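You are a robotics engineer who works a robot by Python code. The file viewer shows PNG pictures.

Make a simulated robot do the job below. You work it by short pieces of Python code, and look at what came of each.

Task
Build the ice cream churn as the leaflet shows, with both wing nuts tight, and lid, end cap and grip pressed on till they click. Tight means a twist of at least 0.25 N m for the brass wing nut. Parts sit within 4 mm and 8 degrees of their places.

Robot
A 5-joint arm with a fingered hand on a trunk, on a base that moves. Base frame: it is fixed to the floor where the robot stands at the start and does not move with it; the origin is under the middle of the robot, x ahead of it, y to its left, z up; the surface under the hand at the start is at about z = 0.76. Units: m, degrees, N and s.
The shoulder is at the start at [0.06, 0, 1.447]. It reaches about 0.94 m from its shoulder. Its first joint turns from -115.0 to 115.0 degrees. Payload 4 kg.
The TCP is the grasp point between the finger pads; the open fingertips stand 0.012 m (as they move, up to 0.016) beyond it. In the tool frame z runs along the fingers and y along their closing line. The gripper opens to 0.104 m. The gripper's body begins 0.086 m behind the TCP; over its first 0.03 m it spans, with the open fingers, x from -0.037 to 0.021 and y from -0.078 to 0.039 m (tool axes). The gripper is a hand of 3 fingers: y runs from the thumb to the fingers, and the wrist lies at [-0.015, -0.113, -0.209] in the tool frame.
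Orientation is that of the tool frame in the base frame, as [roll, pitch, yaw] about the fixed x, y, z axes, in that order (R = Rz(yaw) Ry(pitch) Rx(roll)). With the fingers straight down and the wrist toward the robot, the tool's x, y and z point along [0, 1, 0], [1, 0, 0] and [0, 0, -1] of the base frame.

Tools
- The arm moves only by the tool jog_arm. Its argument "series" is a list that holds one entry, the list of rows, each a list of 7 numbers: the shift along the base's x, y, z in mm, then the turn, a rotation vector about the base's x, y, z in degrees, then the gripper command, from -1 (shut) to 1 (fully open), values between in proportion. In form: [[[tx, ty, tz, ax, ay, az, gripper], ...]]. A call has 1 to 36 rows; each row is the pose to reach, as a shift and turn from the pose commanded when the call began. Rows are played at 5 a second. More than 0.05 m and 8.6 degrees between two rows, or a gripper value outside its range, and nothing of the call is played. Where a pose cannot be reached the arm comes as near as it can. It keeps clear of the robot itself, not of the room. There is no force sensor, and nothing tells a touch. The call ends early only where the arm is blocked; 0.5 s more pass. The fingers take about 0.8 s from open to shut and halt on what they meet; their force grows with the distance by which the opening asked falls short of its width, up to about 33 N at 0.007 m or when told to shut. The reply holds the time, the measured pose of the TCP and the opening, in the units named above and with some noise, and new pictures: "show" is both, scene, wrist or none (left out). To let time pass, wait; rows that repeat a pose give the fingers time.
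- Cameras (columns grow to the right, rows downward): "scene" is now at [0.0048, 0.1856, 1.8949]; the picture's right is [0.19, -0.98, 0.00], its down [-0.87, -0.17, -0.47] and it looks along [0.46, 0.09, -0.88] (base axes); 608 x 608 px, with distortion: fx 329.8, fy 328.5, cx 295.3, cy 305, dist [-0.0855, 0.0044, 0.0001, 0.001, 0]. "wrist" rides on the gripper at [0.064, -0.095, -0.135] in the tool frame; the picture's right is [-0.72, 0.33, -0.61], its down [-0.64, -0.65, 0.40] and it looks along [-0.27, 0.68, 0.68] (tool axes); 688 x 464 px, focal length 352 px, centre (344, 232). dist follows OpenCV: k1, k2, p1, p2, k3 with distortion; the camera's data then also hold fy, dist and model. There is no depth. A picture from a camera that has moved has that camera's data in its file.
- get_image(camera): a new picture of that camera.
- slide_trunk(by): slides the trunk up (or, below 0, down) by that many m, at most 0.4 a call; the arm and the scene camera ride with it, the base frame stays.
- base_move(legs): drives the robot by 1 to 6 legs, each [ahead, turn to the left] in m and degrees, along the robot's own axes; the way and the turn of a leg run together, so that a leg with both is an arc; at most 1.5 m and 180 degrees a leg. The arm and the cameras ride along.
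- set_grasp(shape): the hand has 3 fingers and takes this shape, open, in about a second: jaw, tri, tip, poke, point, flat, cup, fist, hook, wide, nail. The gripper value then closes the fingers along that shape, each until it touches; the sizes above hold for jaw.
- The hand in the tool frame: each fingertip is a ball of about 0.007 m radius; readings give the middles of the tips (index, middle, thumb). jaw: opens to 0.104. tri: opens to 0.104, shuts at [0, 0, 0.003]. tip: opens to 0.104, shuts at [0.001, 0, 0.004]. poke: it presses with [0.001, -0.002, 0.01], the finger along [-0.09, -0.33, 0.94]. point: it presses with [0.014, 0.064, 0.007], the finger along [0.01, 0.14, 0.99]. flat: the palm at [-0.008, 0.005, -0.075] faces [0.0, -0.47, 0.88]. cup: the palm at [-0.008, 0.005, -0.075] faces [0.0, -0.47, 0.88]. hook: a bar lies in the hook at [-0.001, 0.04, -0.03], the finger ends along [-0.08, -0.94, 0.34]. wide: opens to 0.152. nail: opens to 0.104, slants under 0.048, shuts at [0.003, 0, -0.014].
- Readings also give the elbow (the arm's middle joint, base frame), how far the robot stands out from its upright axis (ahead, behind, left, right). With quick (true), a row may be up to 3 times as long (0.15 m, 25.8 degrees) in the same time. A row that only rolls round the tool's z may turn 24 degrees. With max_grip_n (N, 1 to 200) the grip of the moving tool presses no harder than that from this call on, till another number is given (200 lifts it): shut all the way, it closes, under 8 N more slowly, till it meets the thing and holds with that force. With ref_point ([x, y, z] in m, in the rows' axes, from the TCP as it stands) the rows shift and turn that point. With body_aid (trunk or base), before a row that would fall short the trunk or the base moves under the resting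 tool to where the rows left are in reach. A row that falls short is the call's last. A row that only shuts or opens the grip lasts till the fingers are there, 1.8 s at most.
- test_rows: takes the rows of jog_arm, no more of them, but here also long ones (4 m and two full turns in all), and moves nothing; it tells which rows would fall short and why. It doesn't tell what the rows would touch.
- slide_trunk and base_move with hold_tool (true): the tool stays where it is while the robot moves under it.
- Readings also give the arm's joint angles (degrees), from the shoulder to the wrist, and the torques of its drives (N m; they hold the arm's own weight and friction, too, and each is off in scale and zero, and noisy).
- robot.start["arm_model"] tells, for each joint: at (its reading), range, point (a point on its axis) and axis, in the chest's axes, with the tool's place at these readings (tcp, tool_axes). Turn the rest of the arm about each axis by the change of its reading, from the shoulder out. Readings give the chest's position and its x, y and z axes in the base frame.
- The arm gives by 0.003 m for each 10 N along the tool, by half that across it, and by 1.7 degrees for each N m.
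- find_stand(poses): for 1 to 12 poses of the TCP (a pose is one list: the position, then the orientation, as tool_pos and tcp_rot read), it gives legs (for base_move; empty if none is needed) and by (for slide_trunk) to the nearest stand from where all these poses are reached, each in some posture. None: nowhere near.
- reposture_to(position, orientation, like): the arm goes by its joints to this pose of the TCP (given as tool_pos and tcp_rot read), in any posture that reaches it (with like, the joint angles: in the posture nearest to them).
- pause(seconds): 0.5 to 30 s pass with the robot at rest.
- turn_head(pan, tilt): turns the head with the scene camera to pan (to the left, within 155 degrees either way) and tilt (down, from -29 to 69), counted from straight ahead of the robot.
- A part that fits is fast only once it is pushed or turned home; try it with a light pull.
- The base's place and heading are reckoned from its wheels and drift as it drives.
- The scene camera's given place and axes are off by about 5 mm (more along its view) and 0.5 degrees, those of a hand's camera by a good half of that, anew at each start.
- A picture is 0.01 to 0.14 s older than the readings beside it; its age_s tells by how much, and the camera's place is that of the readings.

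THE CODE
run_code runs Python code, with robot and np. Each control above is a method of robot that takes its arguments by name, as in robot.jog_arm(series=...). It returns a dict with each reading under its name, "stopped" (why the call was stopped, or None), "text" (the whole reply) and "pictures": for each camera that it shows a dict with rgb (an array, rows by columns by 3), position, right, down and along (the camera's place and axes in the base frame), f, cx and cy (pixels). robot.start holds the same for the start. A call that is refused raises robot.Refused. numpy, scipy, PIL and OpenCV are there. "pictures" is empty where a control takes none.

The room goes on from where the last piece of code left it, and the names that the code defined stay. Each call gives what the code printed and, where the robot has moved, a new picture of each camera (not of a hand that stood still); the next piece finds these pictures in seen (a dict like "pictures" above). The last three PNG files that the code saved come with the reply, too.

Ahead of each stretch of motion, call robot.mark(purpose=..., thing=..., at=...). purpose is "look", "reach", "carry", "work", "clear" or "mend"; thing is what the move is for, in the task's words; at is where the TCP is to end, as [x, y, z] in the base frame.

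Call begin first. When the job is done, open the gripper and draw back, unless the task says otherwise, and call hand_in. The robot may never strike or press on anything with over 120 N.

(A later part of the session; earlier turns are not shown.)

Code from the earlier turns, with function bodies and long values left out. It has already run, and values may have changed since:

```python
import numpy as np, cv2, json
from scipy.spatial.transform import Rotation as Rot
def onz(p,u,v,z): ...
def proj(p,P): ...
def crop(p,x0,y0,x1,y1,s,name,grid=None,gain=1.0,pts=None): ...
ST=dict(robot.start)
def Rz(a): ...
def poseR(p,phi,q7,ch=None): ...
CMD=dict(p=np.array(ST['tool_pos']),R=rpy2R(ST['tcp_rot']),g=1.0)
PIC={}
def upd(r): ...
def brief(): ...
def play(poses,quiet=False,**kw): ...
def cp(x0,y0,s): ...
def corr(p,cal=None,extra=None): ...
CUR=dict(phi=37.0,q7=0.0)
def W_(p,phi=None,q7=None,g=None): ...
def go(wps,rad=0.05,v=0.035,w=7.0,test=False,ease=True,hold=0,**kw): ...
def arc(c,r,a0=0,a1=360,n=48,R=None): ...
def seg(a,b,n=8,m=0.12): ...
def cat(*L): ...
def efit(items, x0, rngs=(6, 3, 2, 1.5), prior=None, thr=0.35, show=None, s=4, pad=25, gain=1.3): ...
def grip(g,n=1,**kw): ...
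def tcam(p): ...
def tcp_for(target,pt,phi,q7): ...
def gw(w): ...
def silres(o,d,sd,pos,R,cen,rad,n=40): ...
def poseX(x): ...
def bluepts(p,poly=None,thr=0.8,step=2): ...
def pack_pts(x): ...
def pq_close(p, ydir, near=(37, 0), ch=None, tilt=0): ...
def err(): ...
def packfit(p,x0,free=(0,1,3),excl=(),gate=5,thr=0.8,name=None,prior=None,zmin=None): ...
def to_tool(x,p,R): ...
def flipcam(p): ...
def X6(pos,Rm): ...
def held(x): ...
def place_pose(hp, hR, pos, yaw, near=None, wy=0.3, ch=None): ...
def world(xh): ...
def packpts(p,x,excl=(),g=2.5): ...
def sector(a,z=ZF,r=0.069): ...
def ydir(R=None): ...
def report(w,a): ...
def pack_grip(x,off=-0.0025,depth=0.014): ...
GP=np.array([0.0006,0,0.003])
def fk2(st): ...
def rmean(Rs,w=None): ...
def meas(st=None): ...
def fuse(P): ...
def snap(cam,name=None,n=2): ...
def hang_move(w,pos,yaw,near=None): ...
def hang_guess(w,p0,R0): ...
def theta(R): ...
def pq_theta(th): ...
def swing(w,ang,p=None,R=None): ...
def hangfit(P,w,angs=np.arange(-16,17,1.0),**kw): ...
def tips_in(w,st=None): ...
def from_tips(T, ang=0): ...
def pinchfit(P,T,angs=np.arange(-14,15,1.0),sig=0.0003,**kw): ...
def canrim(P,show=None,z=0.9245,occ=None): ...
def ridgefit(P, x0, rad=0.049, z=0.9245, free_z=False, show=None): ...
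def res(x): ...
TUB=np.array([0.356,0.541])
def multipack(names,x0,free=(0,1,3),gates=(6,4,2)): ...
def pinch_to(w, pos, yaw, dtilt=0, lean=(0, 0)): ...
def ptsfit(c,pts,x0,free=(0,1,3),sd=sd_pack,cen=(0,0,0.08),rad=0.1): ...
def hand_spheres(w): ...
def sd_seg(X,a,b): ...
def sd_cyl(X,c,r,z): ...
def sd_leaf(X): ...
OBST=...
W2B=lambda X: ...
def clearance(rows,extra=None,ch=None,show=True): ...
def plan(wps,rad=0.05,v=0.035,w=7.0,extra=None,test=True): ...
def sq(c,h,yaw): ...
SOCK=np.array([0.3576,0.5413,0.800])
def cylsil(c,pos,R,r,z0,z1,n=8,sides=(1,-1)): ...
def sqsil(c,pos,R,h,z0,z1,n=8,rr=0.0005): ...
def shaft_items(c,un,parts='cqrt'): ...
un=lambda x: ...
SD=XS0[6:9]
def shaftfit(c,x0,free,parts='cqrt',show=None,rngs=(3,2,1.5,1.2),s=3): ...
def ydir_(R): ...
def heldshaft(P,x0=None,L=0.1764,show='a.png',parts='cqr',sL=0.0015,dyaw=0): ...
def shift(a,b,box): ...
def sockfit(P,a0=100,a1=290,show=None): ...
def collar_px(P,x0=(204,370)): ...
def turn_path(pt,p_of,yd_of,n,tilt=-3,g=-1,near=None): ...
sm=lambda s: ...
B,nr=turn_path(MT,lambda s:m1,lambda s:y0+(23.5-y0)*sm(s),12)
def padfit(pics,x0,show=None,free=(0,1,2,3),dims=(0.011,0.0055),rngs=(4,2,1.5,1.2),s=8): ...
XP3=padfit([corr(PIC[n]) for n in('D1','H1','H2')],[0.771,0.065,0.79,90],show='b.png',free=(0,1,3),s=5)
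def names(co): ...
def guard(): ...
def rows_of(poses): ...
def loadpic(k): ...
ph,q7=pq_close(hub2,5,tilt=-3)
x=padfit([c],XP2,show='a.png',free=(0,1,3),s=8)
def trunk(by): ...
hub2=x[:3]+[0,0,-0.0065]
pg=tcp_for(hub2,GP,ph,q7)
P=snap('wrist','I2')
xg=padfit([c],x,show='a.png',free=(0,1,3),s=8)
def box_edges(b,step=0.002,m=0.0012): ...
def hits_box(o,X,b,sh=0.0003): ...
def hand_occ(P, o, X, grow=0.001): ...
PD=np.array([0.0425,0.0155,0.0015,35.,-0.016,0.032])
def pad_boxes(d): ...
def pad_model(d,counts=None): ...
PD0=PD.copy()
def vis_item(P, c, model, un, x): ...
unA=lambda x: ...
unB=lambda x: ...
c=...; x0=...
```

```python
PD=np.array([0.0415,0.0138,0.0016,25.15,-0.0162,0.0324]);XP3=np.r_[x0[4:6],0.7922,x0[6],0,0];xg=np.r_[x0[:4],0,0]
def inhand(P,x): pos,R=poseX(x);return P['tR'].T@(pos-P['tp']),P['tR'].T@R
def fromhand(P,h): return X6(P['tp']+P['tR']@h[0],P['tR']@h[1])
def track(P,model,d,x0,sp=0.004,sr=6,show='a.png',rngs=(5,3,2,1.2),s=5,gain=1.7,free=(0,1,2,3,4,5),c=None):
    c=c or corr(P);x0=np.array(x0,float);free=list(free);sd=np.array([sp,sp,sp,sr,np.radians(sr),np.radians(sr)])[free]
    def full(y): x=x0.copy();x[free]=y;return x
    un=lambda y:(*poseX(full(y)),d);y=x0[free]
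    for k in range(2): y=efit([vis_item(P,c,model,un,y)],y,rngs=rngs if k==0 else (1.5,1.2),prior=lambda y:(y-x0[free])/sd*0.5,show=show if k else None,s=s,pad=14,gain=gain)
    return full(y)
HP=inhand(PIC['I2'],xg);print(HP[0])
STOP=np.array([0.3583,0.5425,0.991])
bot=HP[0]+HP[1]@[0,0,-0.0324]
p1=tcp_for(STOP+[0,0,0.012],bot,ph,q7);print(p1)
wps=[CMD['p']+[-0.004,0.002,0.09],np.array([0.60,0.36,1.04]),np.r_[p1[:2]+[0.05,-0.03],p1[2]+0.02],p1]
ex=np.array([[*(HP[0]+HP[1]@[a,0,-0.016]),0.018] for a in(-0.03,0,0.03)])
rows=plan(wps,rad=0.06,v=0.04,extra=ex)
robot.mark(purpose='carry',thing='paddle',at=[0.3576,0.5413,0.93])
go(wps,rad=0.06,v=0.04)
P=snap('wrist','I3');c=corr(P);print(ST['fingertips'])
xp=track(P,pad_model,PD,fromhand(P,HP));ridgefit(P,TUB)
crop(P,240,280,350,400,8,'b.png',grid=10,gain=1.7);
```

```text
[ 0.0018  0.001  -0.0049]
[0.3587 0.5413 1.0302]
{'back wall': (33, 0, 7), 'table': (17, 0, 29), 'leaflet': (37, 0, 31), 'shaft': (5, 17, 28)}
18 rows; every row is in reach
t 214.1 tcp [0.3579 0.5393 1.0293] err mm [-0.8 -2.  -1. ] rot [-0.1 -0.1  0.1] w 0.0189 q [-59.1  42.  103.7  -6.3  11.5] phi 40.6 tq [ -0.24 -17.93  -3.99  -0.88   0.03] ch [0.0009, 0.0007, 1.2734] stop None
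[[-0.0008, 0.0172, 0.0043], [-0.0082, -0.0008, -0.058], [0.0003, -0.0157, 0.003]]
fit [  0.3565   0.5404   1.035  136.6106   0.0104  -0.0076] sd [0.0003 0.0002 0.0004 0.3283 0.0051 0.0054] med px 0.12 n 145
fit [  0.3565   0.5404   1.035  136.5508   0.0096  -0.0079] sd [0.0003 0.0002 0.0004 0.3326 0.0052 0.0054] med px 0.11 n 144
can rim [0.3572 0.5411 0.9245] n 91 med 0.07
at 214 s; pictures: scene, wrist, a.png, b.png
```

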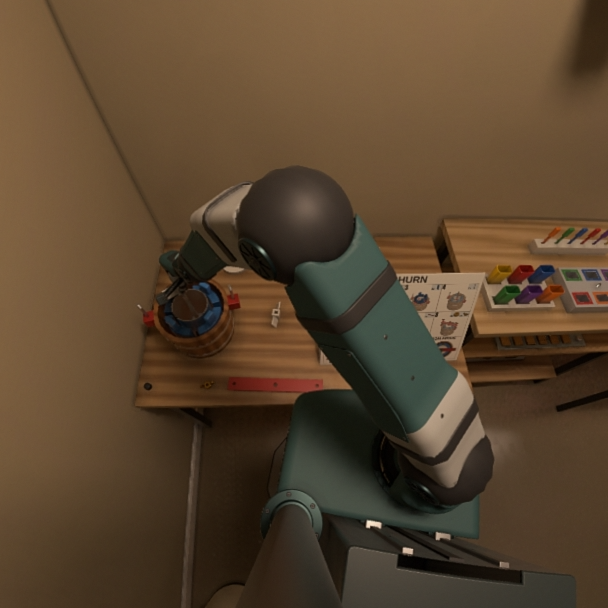

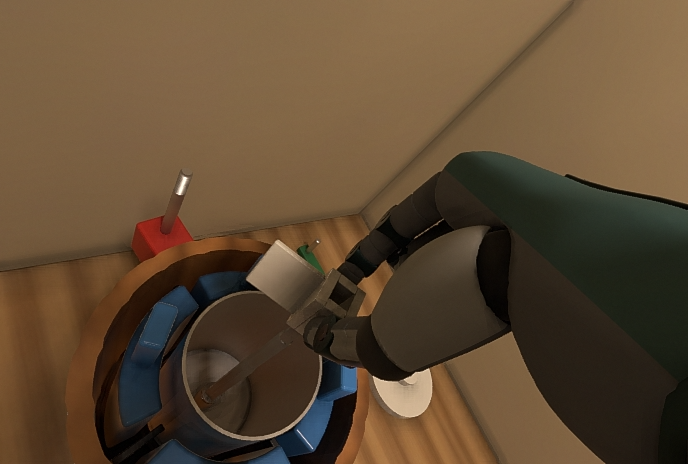

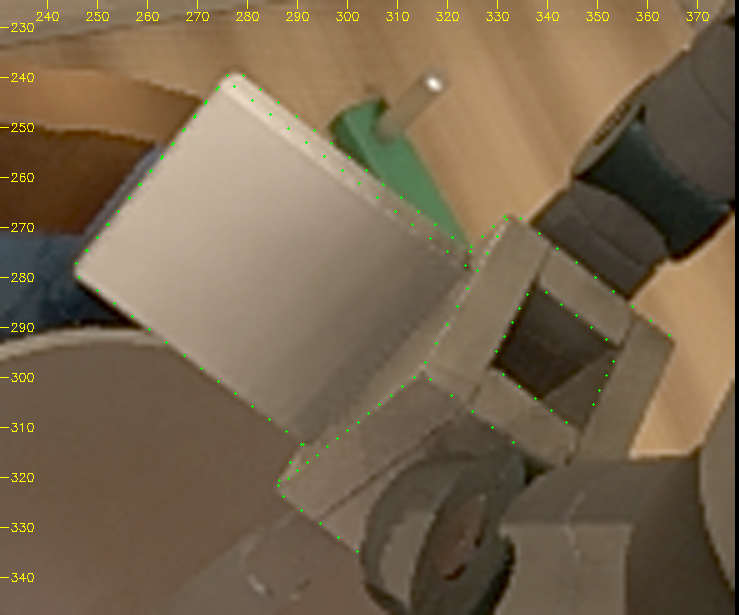

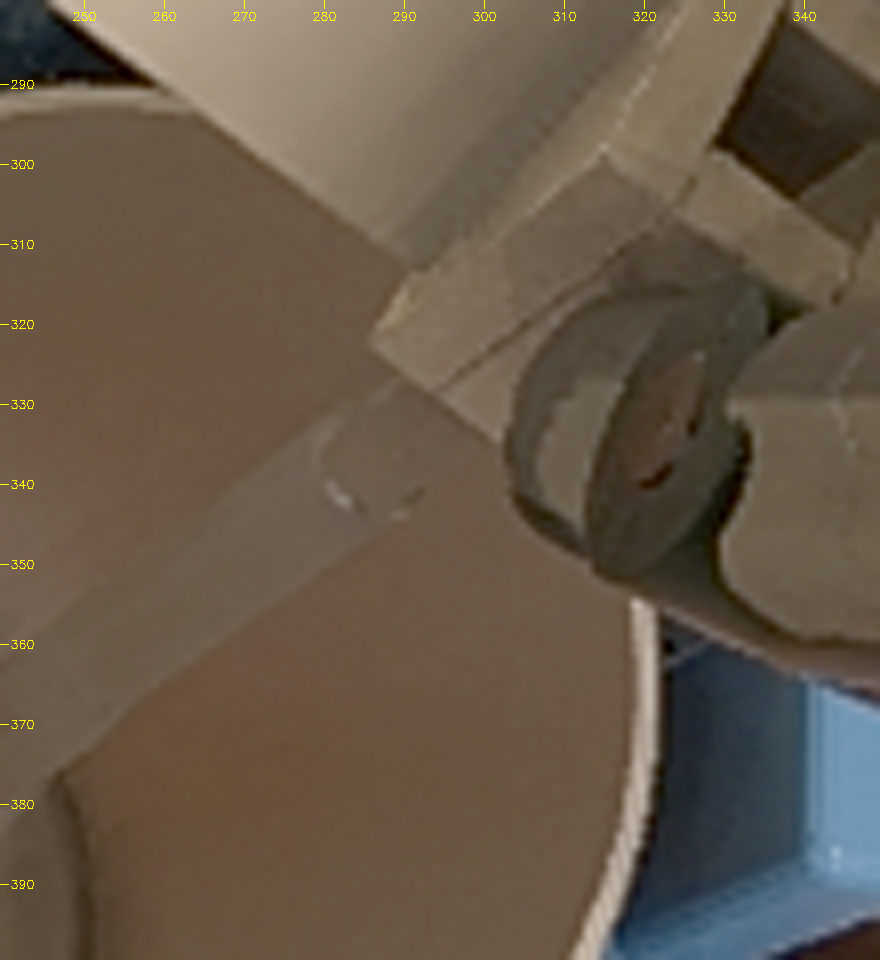

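```python
RIM=np.array([0.3573,0.5409])
def relcam(P):
    rf=ridgefit(P,TUB);c=corr(P);off=np.r_[rf[:2]-RIM,0];c['position']=c['position']-off;return c,off
COL=np.r_[SOCK[:2],0.804]
def shoulder_arc(c,pos,R,r=0.0044,z=0.163,half=70):
    az=np.degrees(np.arctan2(*(R.T@(c['position']-pos))[[1,0]]))//5*5;return arc(pos+R[:,2]*z,r,az-half,az+half,n=10,R=R)
c3,off3=relcam(PIC['I3']);cb,_=relcam(PIC['H11b']);c12,_=relcam(PIC['H12'])
un=lambda x:(*poseX([*COL,x[0],x[1],x[2]]),SD)
it=shaft_items(c3,un,'qr')+shaft_items(cb,un,'t')+[(cb,lambda x:cylsil(cb,*un(x)[:2],SD[1],0.147,0.158,5))]+shaft_items(c12,un,'q')
it+=[(cb,lambda x:(lambda pos,R,d:seg(pos+R@[-0.0035,-0.0035,0.1843],pos+R@[-0.0035,0.0035,0.1843],6))(*un(x)))]
x=efit(it,[33,-0.008,0.008],rngs=(3,2,1.5,1.2),thr=0.15,show='a.png',s=5,pad=14,gain=1.8)
pos,R,_=un(x);print('top',pos+R[:,2]*0.187)
f=cp(240,280,8);print('shoulder seen',onz(c3,*f(370,470),0.967),'model',pos+R[:,2]*0.163,proj(c3,shoulder_arc(c3,pos,R)[0]))
f=cp(300,275,12);print('top seen',onz(cb,*f(425,182),0.991),[onz(cb,*f(*q),0.991) for q in[(375,207),(465,219)]])
```

```text
can rim [0.3572 0.5411 0.9245] n 91 med 0.07
can rim [0.3571 0.5422 0.9245] n 98 med 0.02
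can rim [0.3574 0.5414 0.9245] n 86 med 0.21
fit [33.7554 -0.0048  0.0125] sd [0.8462 0.0005 0.0006] med px 0.12 n 92
top [0.3599 0.5422 0.991 ]
shoulder seen [0.3583 0.5406 0.967 ] model [0.3596 0.5421 0.967 ] [[281.7343 331.2472]
 [280.9616 332.8653]
 [280.6431 334.7014]
 [280.8075 336.6196]
 [281.4464 338.4749]
 [282.5136 340.1253]
 [283.9286 341.444 ]
 [285.5829 342.3304]
 [287.3496 342.7188]
 [289.0943 342.583 ]]
top seen [0.3594 0.5419 0.991 ] [array([0.357 , 0.5424, 0.991 ]), array([0.3593, 0.5396, 0.991 ])]
at 214 s; pictures: a.png
```

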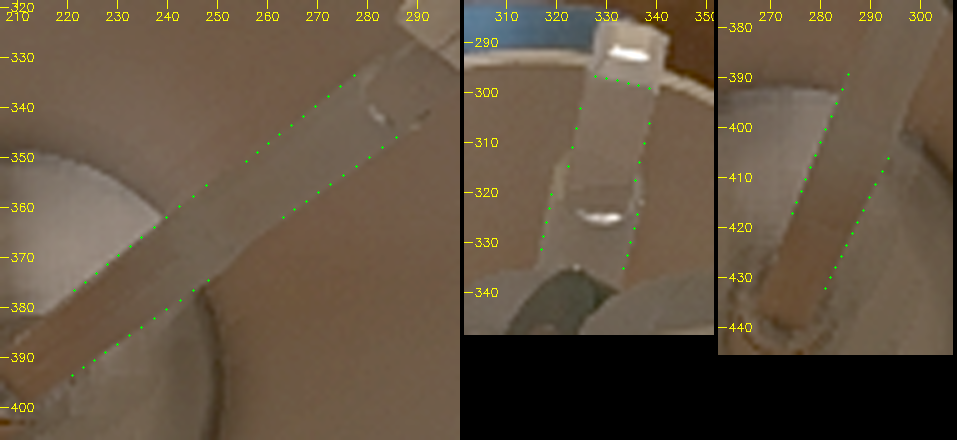

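```python
pos,R=poseX(xp);b=pos-R[:,2]*0.0324;d=np.r_[np.array([0.3590,0.5416])+off3[:2]-b[:2],0];print(d)
q0_=CMD['p'].copy()
Lp=[q0_+d*0.8+[0,0,-0.002],q0_+d+[0,0,-0.006]]+[q0_+d+[0,0,-z] for z in(0.012,0.019,0.026,0.032,0.037,0.042,0.047)]
play([(p,poseR(p,ph,q7)[0],-1) for p in Lp])
P=snap('wrist','I4');c=corr(P);print(ST['fingertips'])
xp=track(P,pad_model,PD,fromhand(P,HP));ridgefit(P,TUB);print(inhand(P,xp)[0],HP[0])
```

```text
[0.0021 0.0011 0.    ]
t 216.1 tcp [0.3599 0.5417 0.9795] err mm [-0.8 -0.7 -3.8] rot [-0.1 -0.1  0.1] w 0.0189 q [-59.   48.9 101.3 -10.8  11.5] phi 40.6 tq [  0.24 -19.2   -3.74  -0.93   0.03] ch [0.0009, 0.0007, 1.2733] stop None
[[-0.0008, 0.0172, 0.0043], [-0.0078, -0.0018, -0.0593], [0.002, -0.015, 0.0023]]
fit [  0.3551   0.5411   0.9925 136.1311   0.1024  -0.123 ] sd [0.0003 0.0002 0.0004 0.3214 0.0054 0.006 ] med px 0.24 n 138
fit [  0.3552   0.5411   0.9924 136.2882   0.1071  -0.125 ] sd [0.0003 0.0002 0.0004 0.3587 0.0059 0.0063] med px 0.21 n 131
can rim [0.3571 0.5412 0.9245] n 75 med 0.02
[ 0.0042 -0.003  -0.0122] [ 0.0018  0.001  -0.0049]
at 216 s; pictures: scene, wrist, a.png
```

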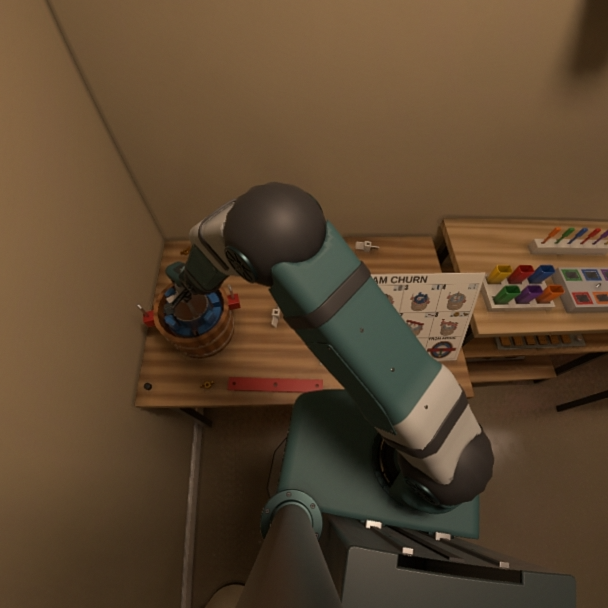

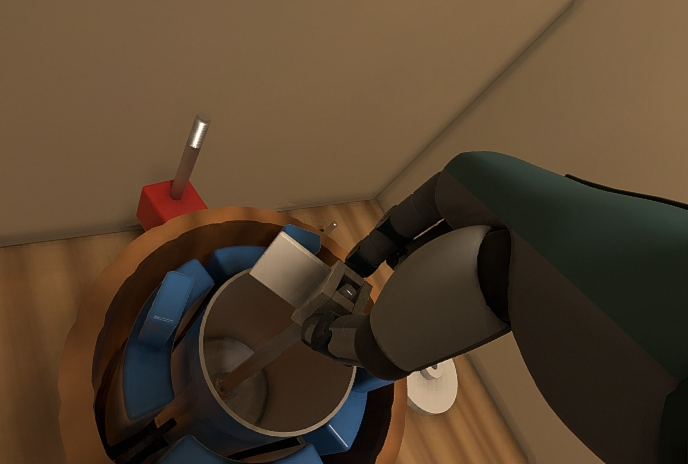

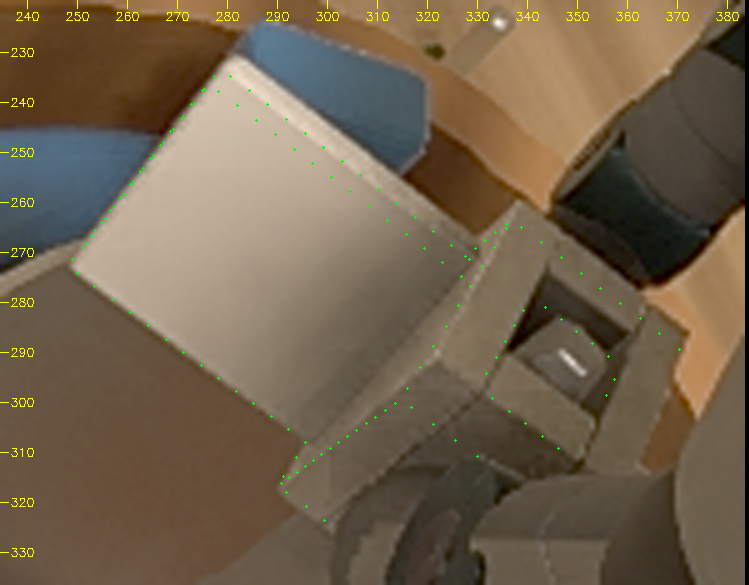

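```python
x0=fromhand(P,HP);
for dz in(0.006,0.010):
    xp=track(P,pad_model,PD,x0+[0,0,dz,0,0,0],sp=0.003,sr=3,show='a.png' if dz<0.008 else 'b.png',s=6)
c4,off4=relcam(P)
crop(P,240,280,350,400,8,'c.png',grid=10,gain=1.7);
```

```text
fit [  0.3583   0.544    0.9928 136.8753  -0.0117   0.011 ] sd [0.0002 0.0002 0.0003 0.3022 0.0047 0.0055] med px 0.13 n 141
fit [  0.3584   0.544    0.9927 137.0566  -0.0106   0.0156] sd [0.0002 0.0002 0.0003 0.2876 0.0046 0.0055] med px 0.15 n 144
fit [  0.3583   0.544    0.9928 136.911   -0.0117   0.0116] sd [0.0002 0.0002 0.0003 0.304  0.0048 0.0056] med px 0.13 n 141
fit [  0.3584   0.544    0.9928 137.0399  -0.0107   0.0152] sd [0.0002 0.0002 0.0003 0.2879 0.0046 0.0055] med px 0.15 n 144
can rim [0.3571 0.5412 0.9245] n 75 med 0.02
at 216 s; pictures: a.png, b.png, c.png
```

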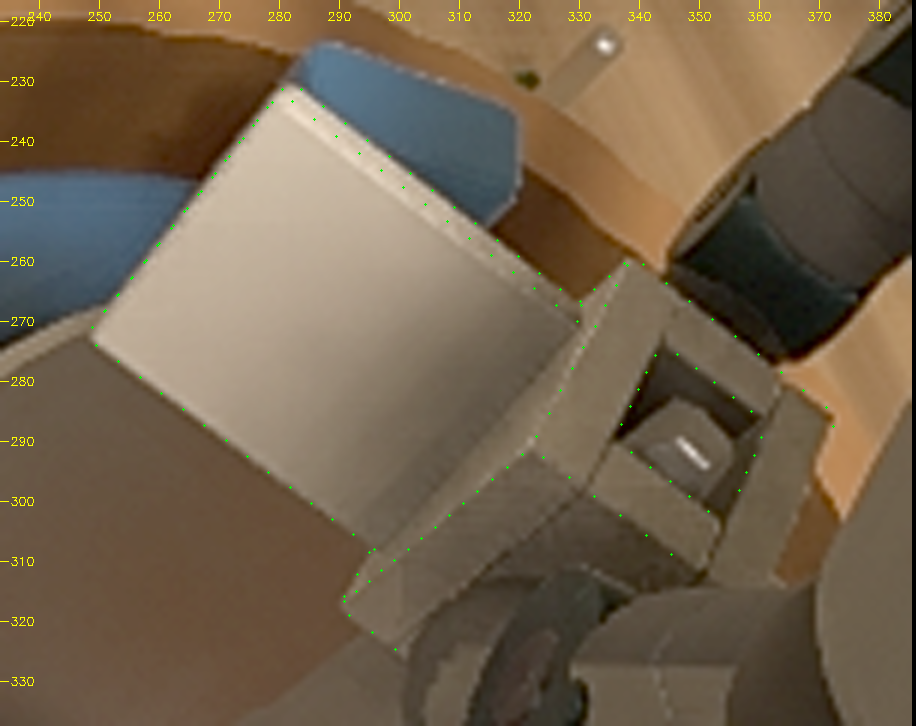

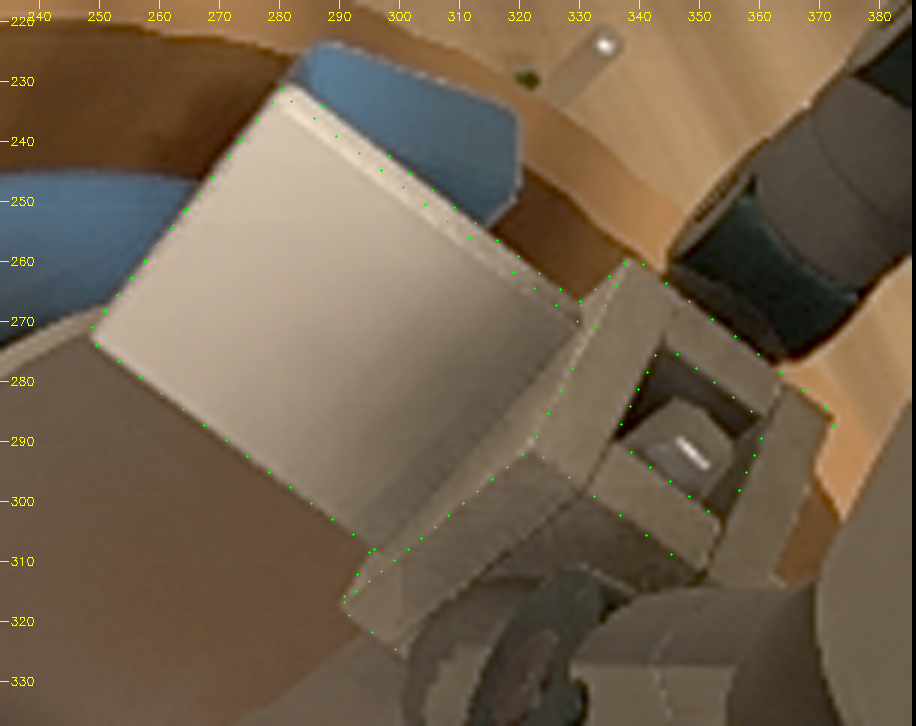

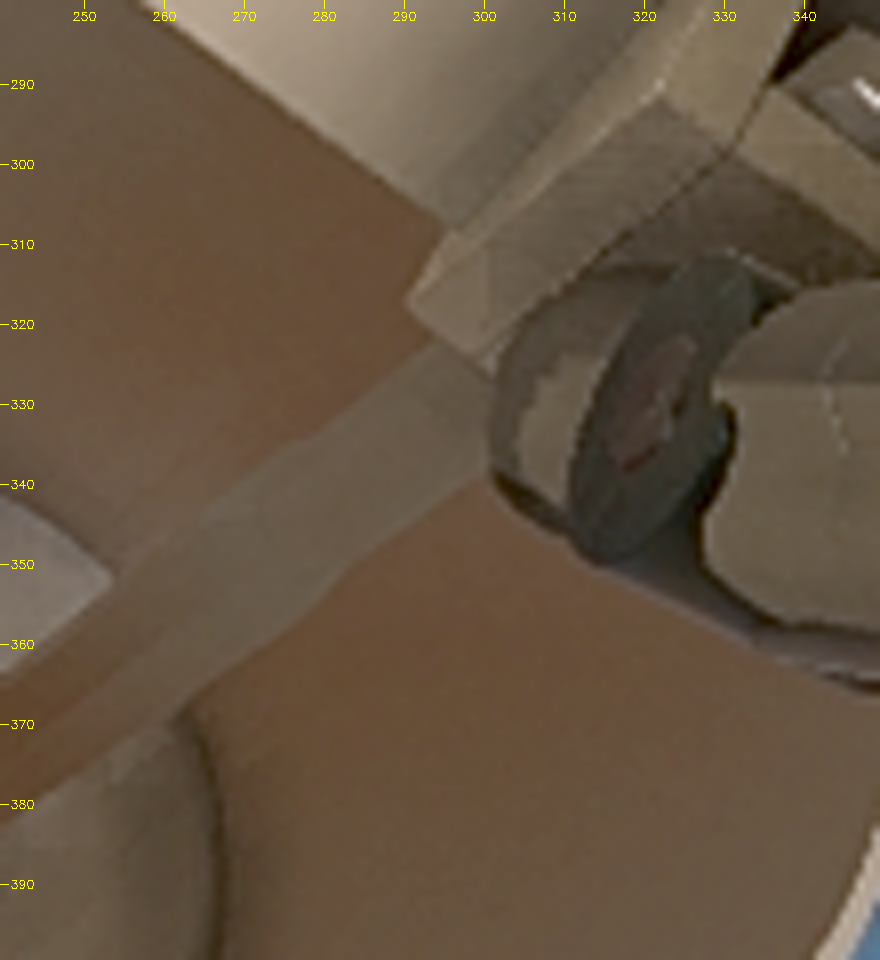

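```python
c=corr(P)
un=lambda x:(*poseX([*(COL+off4),x[0],x[1],x[2]]),SD)
it=shaft_items(c,un,'q')+[(c,lambda x:cylsil(c,*un(x)[:2],SD[1],0.118,0.14,8))]
x=efit(it,[33.8,-0.005,0.012],rngs=(3,2,1.5,1.2),thr=0.15,prior=lambda x:[(x[0]-33.8)/3,(x[1]+0.005)/0.02,(x[2]-0.012)/0.02],show='a.png',s=5,pad=14,gain=1.8)
pos,R,_=un(x);print('top',pos+R[:,2]*0.187,'at hub bottom',pos+R[:,2]*0.156)
pp,Rp=poseX(xp);print('hub bottom',pp-Rp[:,2]*0.0324,'view dir',np.degrees(np.arctan2(*(c['position']-pp)[[1,0]])))
f=cp(236,218,6)
for z in(0.984,0.987,0.989,0.991,0.993): print(z,onz(c,*f(703,440),z))
crop(P,325,265,375,315,16,'b.png',grid=10,gain=2.0);print(ST['joint torques'])
```

```text
fit [33.5695 -0.0076  0.0047] sd [1.0274 0.0052 0.0108] med px 0.15 n 43
top [0.3583 0.543  0.991 ] at hub bottom [0.3582 0.5428 0.96  ]
hub bottom [0.3579 0.5437 0.9604] view dir -154.55272538921588
0.984 [0.3674 0.546  0.984 ]
0.987 [0.3649 0.5449 0.987 ]
0.989 [0.3632 0.5441 0.989 ]
0.991 [0.3615 0.5433 0.991 ]
0.993 [0.3599 0.5426 0.993 ]
[0.24, -19.2, 0.3, -3.74, 0.11, -0.93, 0.03]
at 216 s; pictures: a.png, b.png
```

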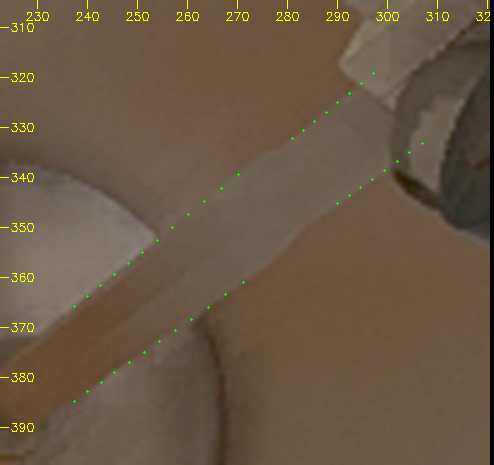

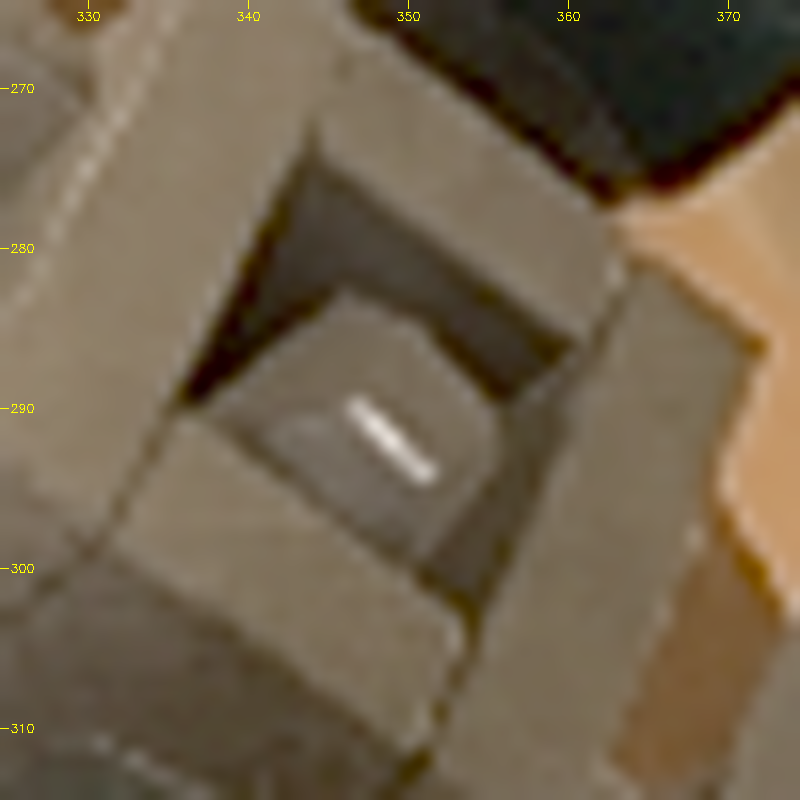

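```python
OBST['tub']=lambda X:np.hypot(np.abs(np.hypot(X[:,0]-TUB[0],X[:,1]-TUB[1])-0.099),np.maximum(X[:,2]-0.904,0))-0.006
OBST['can']=lambda X:np.hypot(np.abs(np.hypot(X[:,0]-RIM[0],X[:,1]-RIM[1])-0.049),np.maximum(X[:,2]-0.9235,0))-0.001
OBST['tabs']=lambda X:np.hypot(np.abs(np.hypot(X[:,0]-TUB[0],X[:,1]-TUB[1])-0.069),np.maximum(X[:,2]-0.932,0))-0.007
HP=inhand(P,xp);m=P['tR'].T@((pp-Rp[:,2]*0.0162)-P['tp']);print('hub centre in tool',m)
MT=m.copy();m0=CMD['p']+CMD['R']@MT;y0=ydir_(CMD['R']);e=err();print(m0,y0,e)
m1=np.r_[SOCK[:2]-e[:2]*0.7,0.902+0.0162+0.002]
A,nrA=turn_path(MT,lambda s:m0+(m1-m0)*np.array([min(1,2*s),min(1,2*s),s**0.9]),lambda s:y0+(38-y0)*sm(min(1,s/0.72)),10)
B,nrB=turn_path(MT,lambda s:m1,lambda s:38+(25.5-38)*sm(s),6,near=nrA)
MID=np.array([[-0.011,0.035,-0.035,0.011],[-0.011,0.02,-0.035,0.009],[-0.011,0.04,-0.06,0.012]])
A=[(p,R,gw(0.02)) for p,R,g in A];B=[(p,R,gw(0.02)) for p,R,g in B]
clearance(A,MID);clearance(B,MID)
A=[(p,R,-1) for p,R,g in A];B=[(p,R,-1) for p,R,g in B]
play(A);CUR['phi'],CUR['q7']=nrA
P=snap('wrist','I5');c=corr(P);print(ST['fingertips'])
pos=P['tp']+P['tR']@MT
xp=track(P,pad_model,PD,np.r_[pos+[0,0,0.0162],124,0,0],sp=0.003,sr=4,s=6)
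```

```text
hub centre in tool [0.0017 0.0001 0.0036]
[0.3593 0.544  0.9799] 49.68015434860199 [-0.0008 -0.0007 -0.0038]
Traceback (most recent call last):
  File "code127", line 8, in <module>
    B,nrB=turn_path(MT,lambda s:m1,lambda s:38+(25.5-38)*sm(s),6,near=nrA)
          ~~~~~~~~~^^^^^^^^^^^^^^^^^^^^^^^^^^^^^^^^^^^^^^^^^^^^^^^^^^^^^^^
  File "code109", line 3, in turn_path
    out=[];near=near or (CUR['phi'],CUR['q7'])
                ^^^^^^^^^^^^^^^^^^^^^^^^^^^^^^
ValueError: The truth value of an array with more than one element is ambiguous. Use a.any() or a.all()
at 216 s; pictures: none, as the robot has not moved
```

```python
B,nrB=turn_path(MT,lambda s:m1,lambda s:38+(25.5-38)*sm(s),6,near=tuple(nrA))
MID=np.array([[-0.011,0.035,-0.035,0.011],[-0.011,0.02,-0.035,0.009],[-0.011,0.04,-0.06,0.012]])
wg=lambda A,w:[(p,R,gw(w)) for p,R,g in A]
bA=clearance(wg(A,0.02),MID);bB=clearance(wg(B,0.02),MID);print(nrA,nrB)
```

```text
{'tub': (59, 9, 27), 'stud R': (45, 9, 17), 'shaft': (0, 0, 8), 'can': (16, 9, 9), 'tabs': (17, 9, 27)}
{'tub': (52, 5, 27), 'stud R': (24, 5, 16), 'shaft': (2, 2, 8), 'can': (14, 5, 27), 'tabs': (10, 5, 27)}
[43.108  25.7201] [48.8742 41.8414]
at 216 s; pictures: none, as the robot has not moved
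```

```python
play(A);CUR['phi'],CUR['q7']=nrA
P=snap('wrist','I5');c=corr(P);print(ST['fingertips'])
pos=P['tp']+P['tR']@MT
xp=track(P,pad_model,PD,np.r_[pos+[0,0,0.0162],125,0,0],sp=0.003,sr=4,s=6);print(pos)
```

```text
t 218.6 tcp [0.3601 0.5394 0.9205] err mm [ 0.5 -0.1 -2.6] rot [-0.2  0.   0.1] w 0.0187 q [-58.3  57.3 100.7 -21.   25.6] phi 43.0 tq [  0.42 -19.84  -2.94  -0.96   0.01] ch [0.0009, 0.0006, 1.2734] stop None
[[-0.0008, 0.0172, 0.0043], [-0.0078, -0.0018, -0.0593], [-0.0005, -0.0169, 0.0032]]
fit [  0.3597   0.5411   0.9324 128.1144   0.0176   0.0244] sd [0.0002 0.0001 0.0003 0.2879 0.0049 0.0055] med px 0.16 n 132
fit [  0.3595   0.541    0.9326 128.4243   0.0237   0.0232] sd [0.0002 0.0002 0.0004 0.2753 0.0047 0.0057] med px 0.19 n 143
[0.3582 0.5416 0.9174]
at 219 s; pictures: scene, wrist, a.png
```

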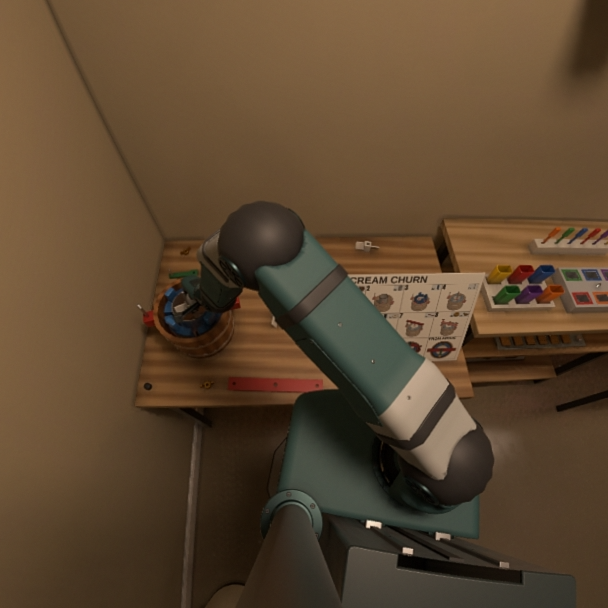

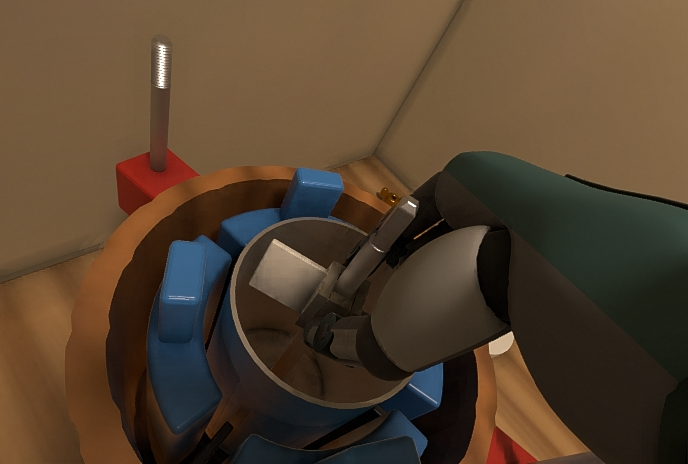

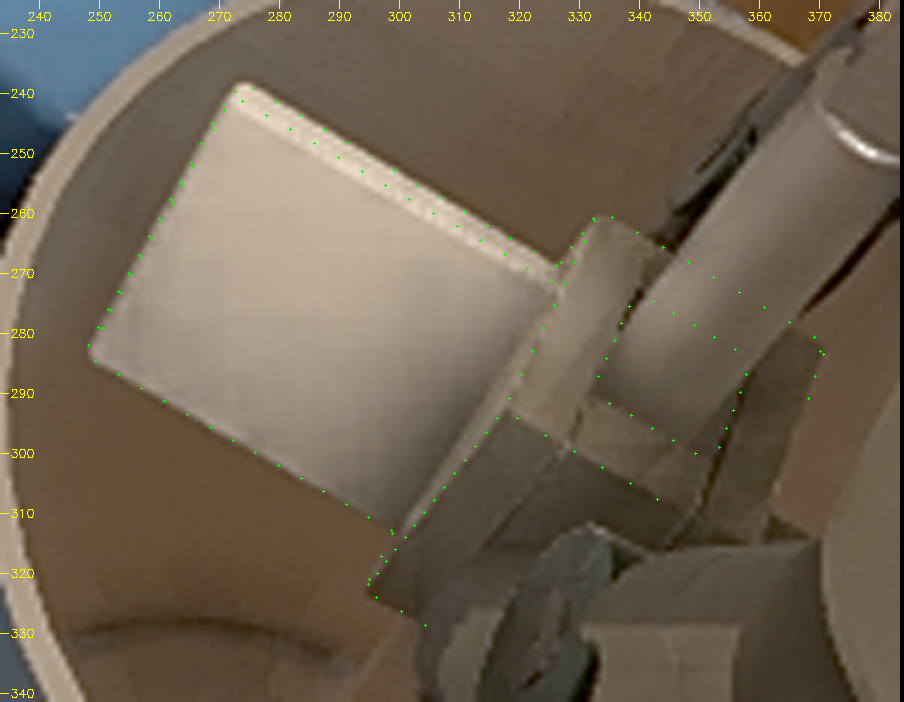

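```python
def shafttop(P,c=None,yaw0=33,show='b.png',z=0.804,parts='rt',z0=0.135):
    c=c or corr(P);un=lambda x:(*poseX([*SOCK[:2],x[3],x[0],x[1],x[2]]),SD)
    def tops(x):
        pos,R,_=un(x);o=R.T@(c['position']-pos);k=int(np.round(np.arctan2(o[1],o[0])/(np.pi/2)));Rk=R@Rz(90*k)
        return cat(seg(pos+Rk@[0.0035,-0.0035,0.184],pos+Rk@[0.0035,0.0035,0.184],6),seg(pos+Rk@[0.0019,-0.0019,0.187],pos+Rk@[0.0019,0.0019,0.187],4))
    it=shaft_items(c,un,'t')+[(c,lambda x:cylsil(c,*un(x)[:2],SD[1],z0,0.158,8)),(c,tops)]
    x=efit(it,[yaw0,0,0,z],rngs=(6,3,2,1.2),thr=0.15,prior=lambda x:[(x[0]-yaw0)/8,x[1]/0.03,x[2]/0.03,(x[3]-z)/0.002],show=show,s=6,pad=14,gain=1.8);return x
crop(P,365,185,430,265,12,'a.png',grid=10,gain=1.6,pts=proj(c,[np.r_[0.3603,0.5405,0.804]+Rz(33.6)@[a*0.0035,b*0.0035,z] for a in(1,-1) for b in(1,-1) for z in(0.163,0.184)]));
m1=CMD['p']+CMD['R']@MT;m2=m1+[0,0,0.002]
B,nrB=turn_path(MT,lambda s:m1+(m2-m1)*s,lambda s:38+(16-38)*sm(s),8,tilt=lambda s:-3+10*sm(s))
clearance(wg(B,0.02),MID);print(nrB,B[-1][1].T@[0,0,1])
```

```text
{'tub': (44, 7, 27), 'stud R': (16, 7, 16), 'shaft': (1, 7, 8), 'can': (7, 7, 27), 'tabs': (2, 7, 27)}
[43.6995 55.4059] [ 0.5688 -0.1219 -0.8134]
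at 219 s; pictures: a.png
```

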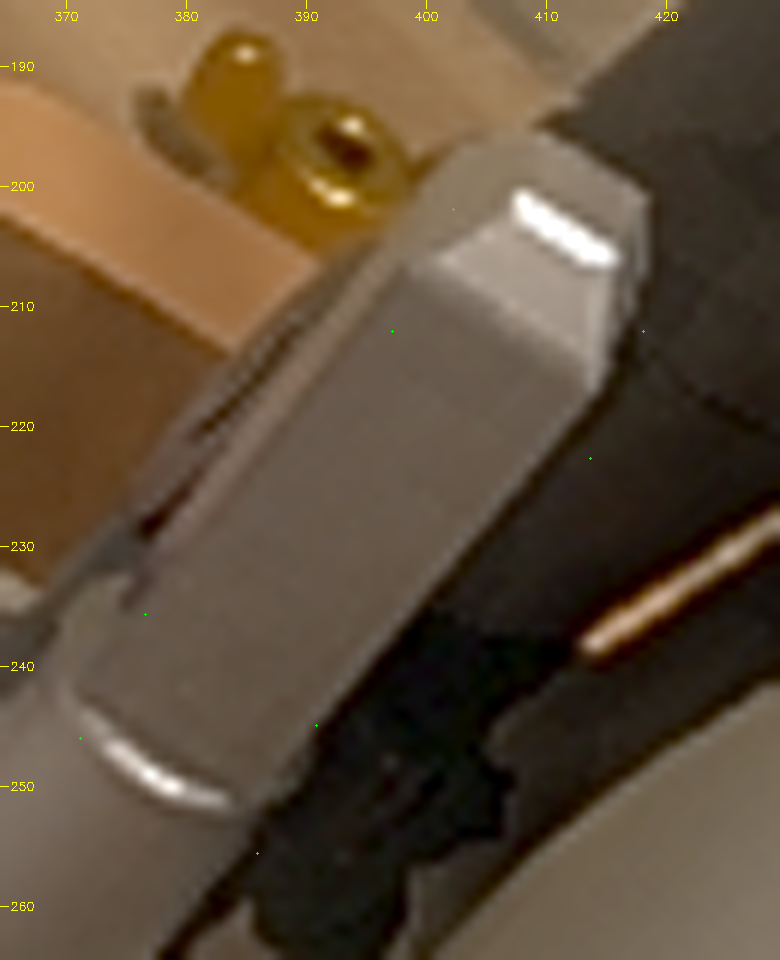

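```python
B,nrB=turn_path(MT,lambda s:m1+(m2-m1)*s,lambda s:38+(17-38)*sm(s),8,tilt=lambda s:-3+9*sm(s))
robot.mark(purpose='work',thing='paddle',at=B[-1][0].tolist())
play(B,max_grip_n=5);CUR['phi'],CUR['q7']=nrB
P=snap('wrist','I6');c=corr(P);print(ST['fingertips'])
pos=P['tp']+P['tR']@MT
xp=track(P,pad_model,PD,np.r_[pos+[0,0,0.0162],110,0,0],sp=0.003,sr=5,s=6,rngs=(8,5,3,2,1.2));print(pos);ridgefit(P,TUB)
uv=proj(c,[0.358,0.541,0.98])[0].astype(int);crop(P,uv[0]-40,uv[1]-40,uv[0]+40,uv[1]+40,10,'b.png',grid=10,gain=1.6,pts=proj(c,[np.r_[0.358,0.541,0.804]+Rz(24.5)@[a*0.0035,b*0.0035,z] for a in(1,-1) for b in(1,-1) for z in(0.163,0.184)]));
```

```text
t 220.5 tcp [0.3602 0.5379 0.9217] err mm [ 1.  -0.6 -2.5] rot [-0.   0.  -0.2] w 0.018 q [-57.4  58.1 103.4 -25.6  54.1] phi 44.1 tq [  0.41 -18.83  -2.57  -0.94   0.03] ch [0.001, 0.0008, 1.2734] stop None
[[0.0006, 0.0167, 0.0036], [-0.0084, -0.0014, -0.0588], [-0.0004, -0.0146, 0.0035]]
fit [  0.3603   0.5405   0.9336 111.04     0.0281   0.0419] sd [0.0002 0.0001 0.0003 0.1864 0.0036 0.005 ] med px 0.16 n 139
fit [  0.3602   0.5405   0.9337 111.0583   0.0275   0.0408] sd [0.0002 0.0001 0.0003 0.1928 0.0038 0.0051] med px 0.16 n 138
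[0.3585 0.5414 0.9194]
can rim [0.3575 0.5415 0.9245] n 75 med 0.23
at 221 s; pictures: scene, wrist, a.png, b.png
```

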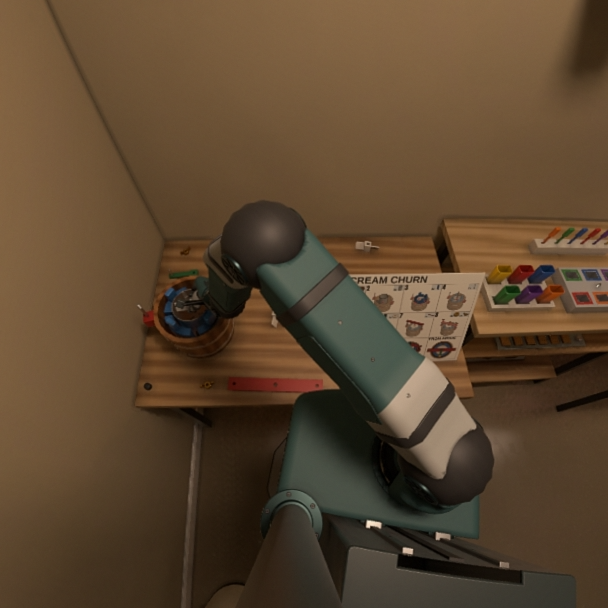

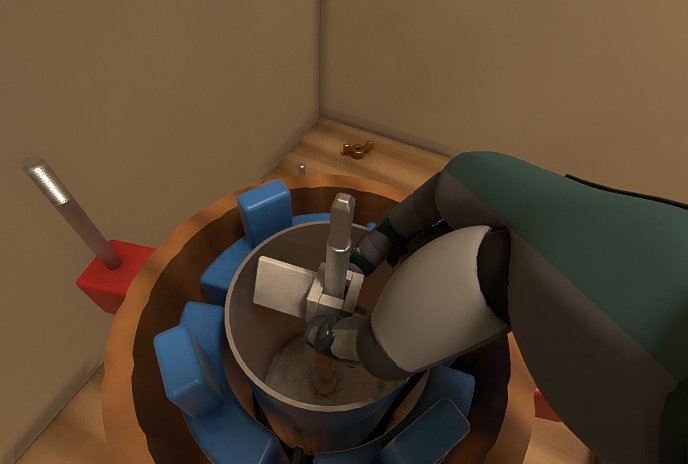

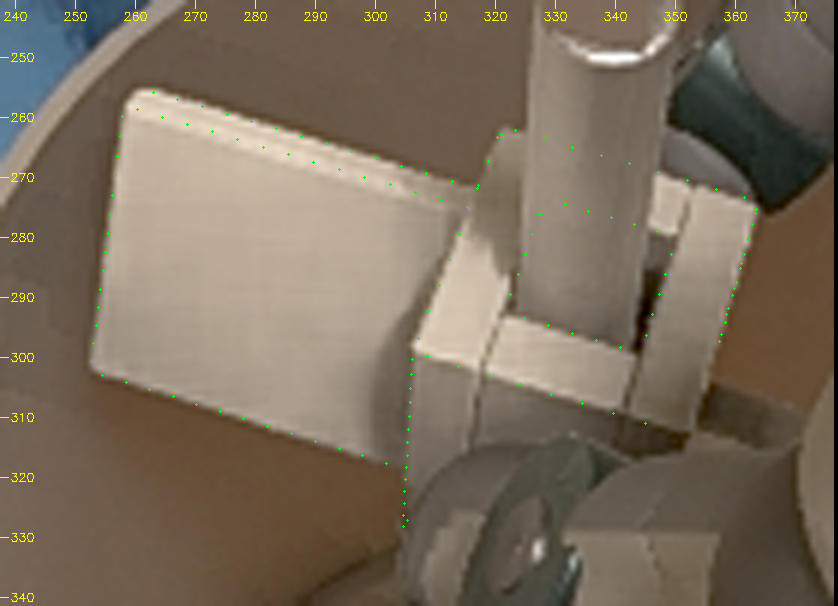

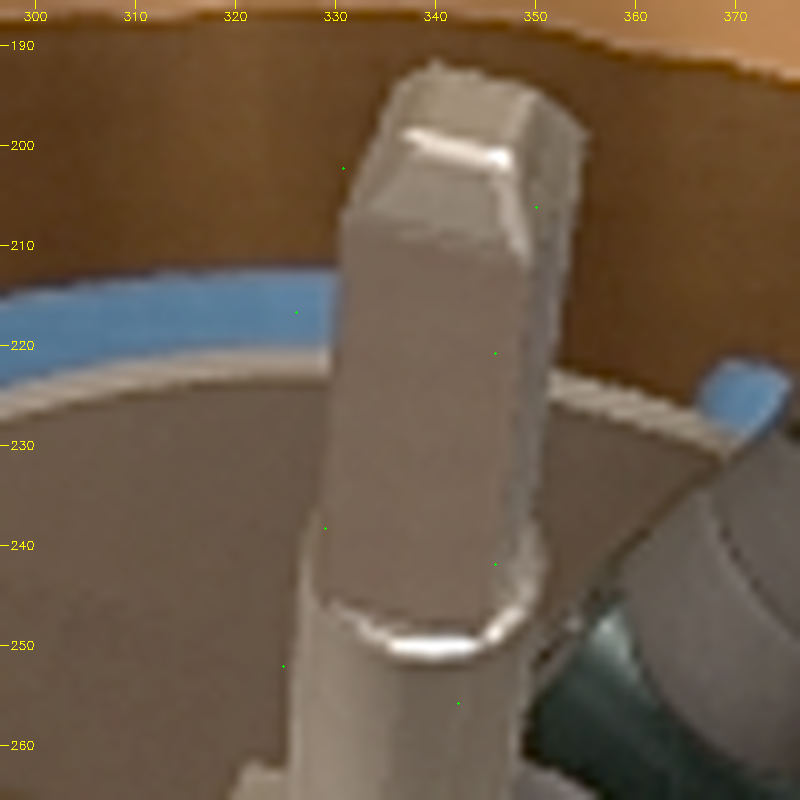

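```python
robot.mark(purpose='clear',thing='paddle',at=(CMD['p']+[0,0,0.1]).tolist())
grip(gw(0.036))
go([W_(CMD['p']+[0.002,-0.006,0.05],42,45),W_(CMD['p']+[0.006,-0.014,0.10],39,10)],v=0.03,rad=0.03)
P=snap('wrist','I7');c,off=relcam(P)
uv=proj(c,[0.358,0.541,0.84])[0].astype(int);crop(P,uv[0]-70,uv[1]-75,uv[0]+100,min(464,uv[1]+60),6,'b.png',grid=10,gain=1.8);
cG=corr(PIC['G2']);XP1=track(PIC['G2'],pad_model,PD,[0.443,0.3255,0.7922,-3,0,0],free=(0,1,3),rngs=(6,3,2,1.2))
```

```text
t 221.8 tcp [0.3588 0.5379 0.9212] err mm [-0.4 -0.6 -3. ] rot [-0.   0.1 -0. ] w 0.0357 q [-57.5  58.1 103.5 -25.7  54.1] phi 44.1 tq [  0.52 -18.75  -2.44  -0.84  -0.04] ch [0.0009, 0.0007, 1.2734] stop None
t 223.9 tcp [0.3654 0.524  1.0214] err mm [ 0.2 -0.5 -2.8] rot [-0.1 -0.2  0.1] w 0.0357 q [-57.8  42.2 104.4  -5.7   9.8] phi 39.1 tq [  0.31 -18.11  -4.2   -0.78   0.  ] ch [0.0011, 0.0008, 1.2734] stop None
can rim [0.3579 0.541  0.9245] n 107 med 0.23
fit [0.4452 0.3235 2.8326] sd [0.0001 0.     0.125 ] med px 0.19 n 237
fit [0.4452 0.3235 2.8565] sd [0.0001 0.     0.1255] med px 0.19 n 237
at 224 s; pictures: scene, wrist, b.png, a.png
```

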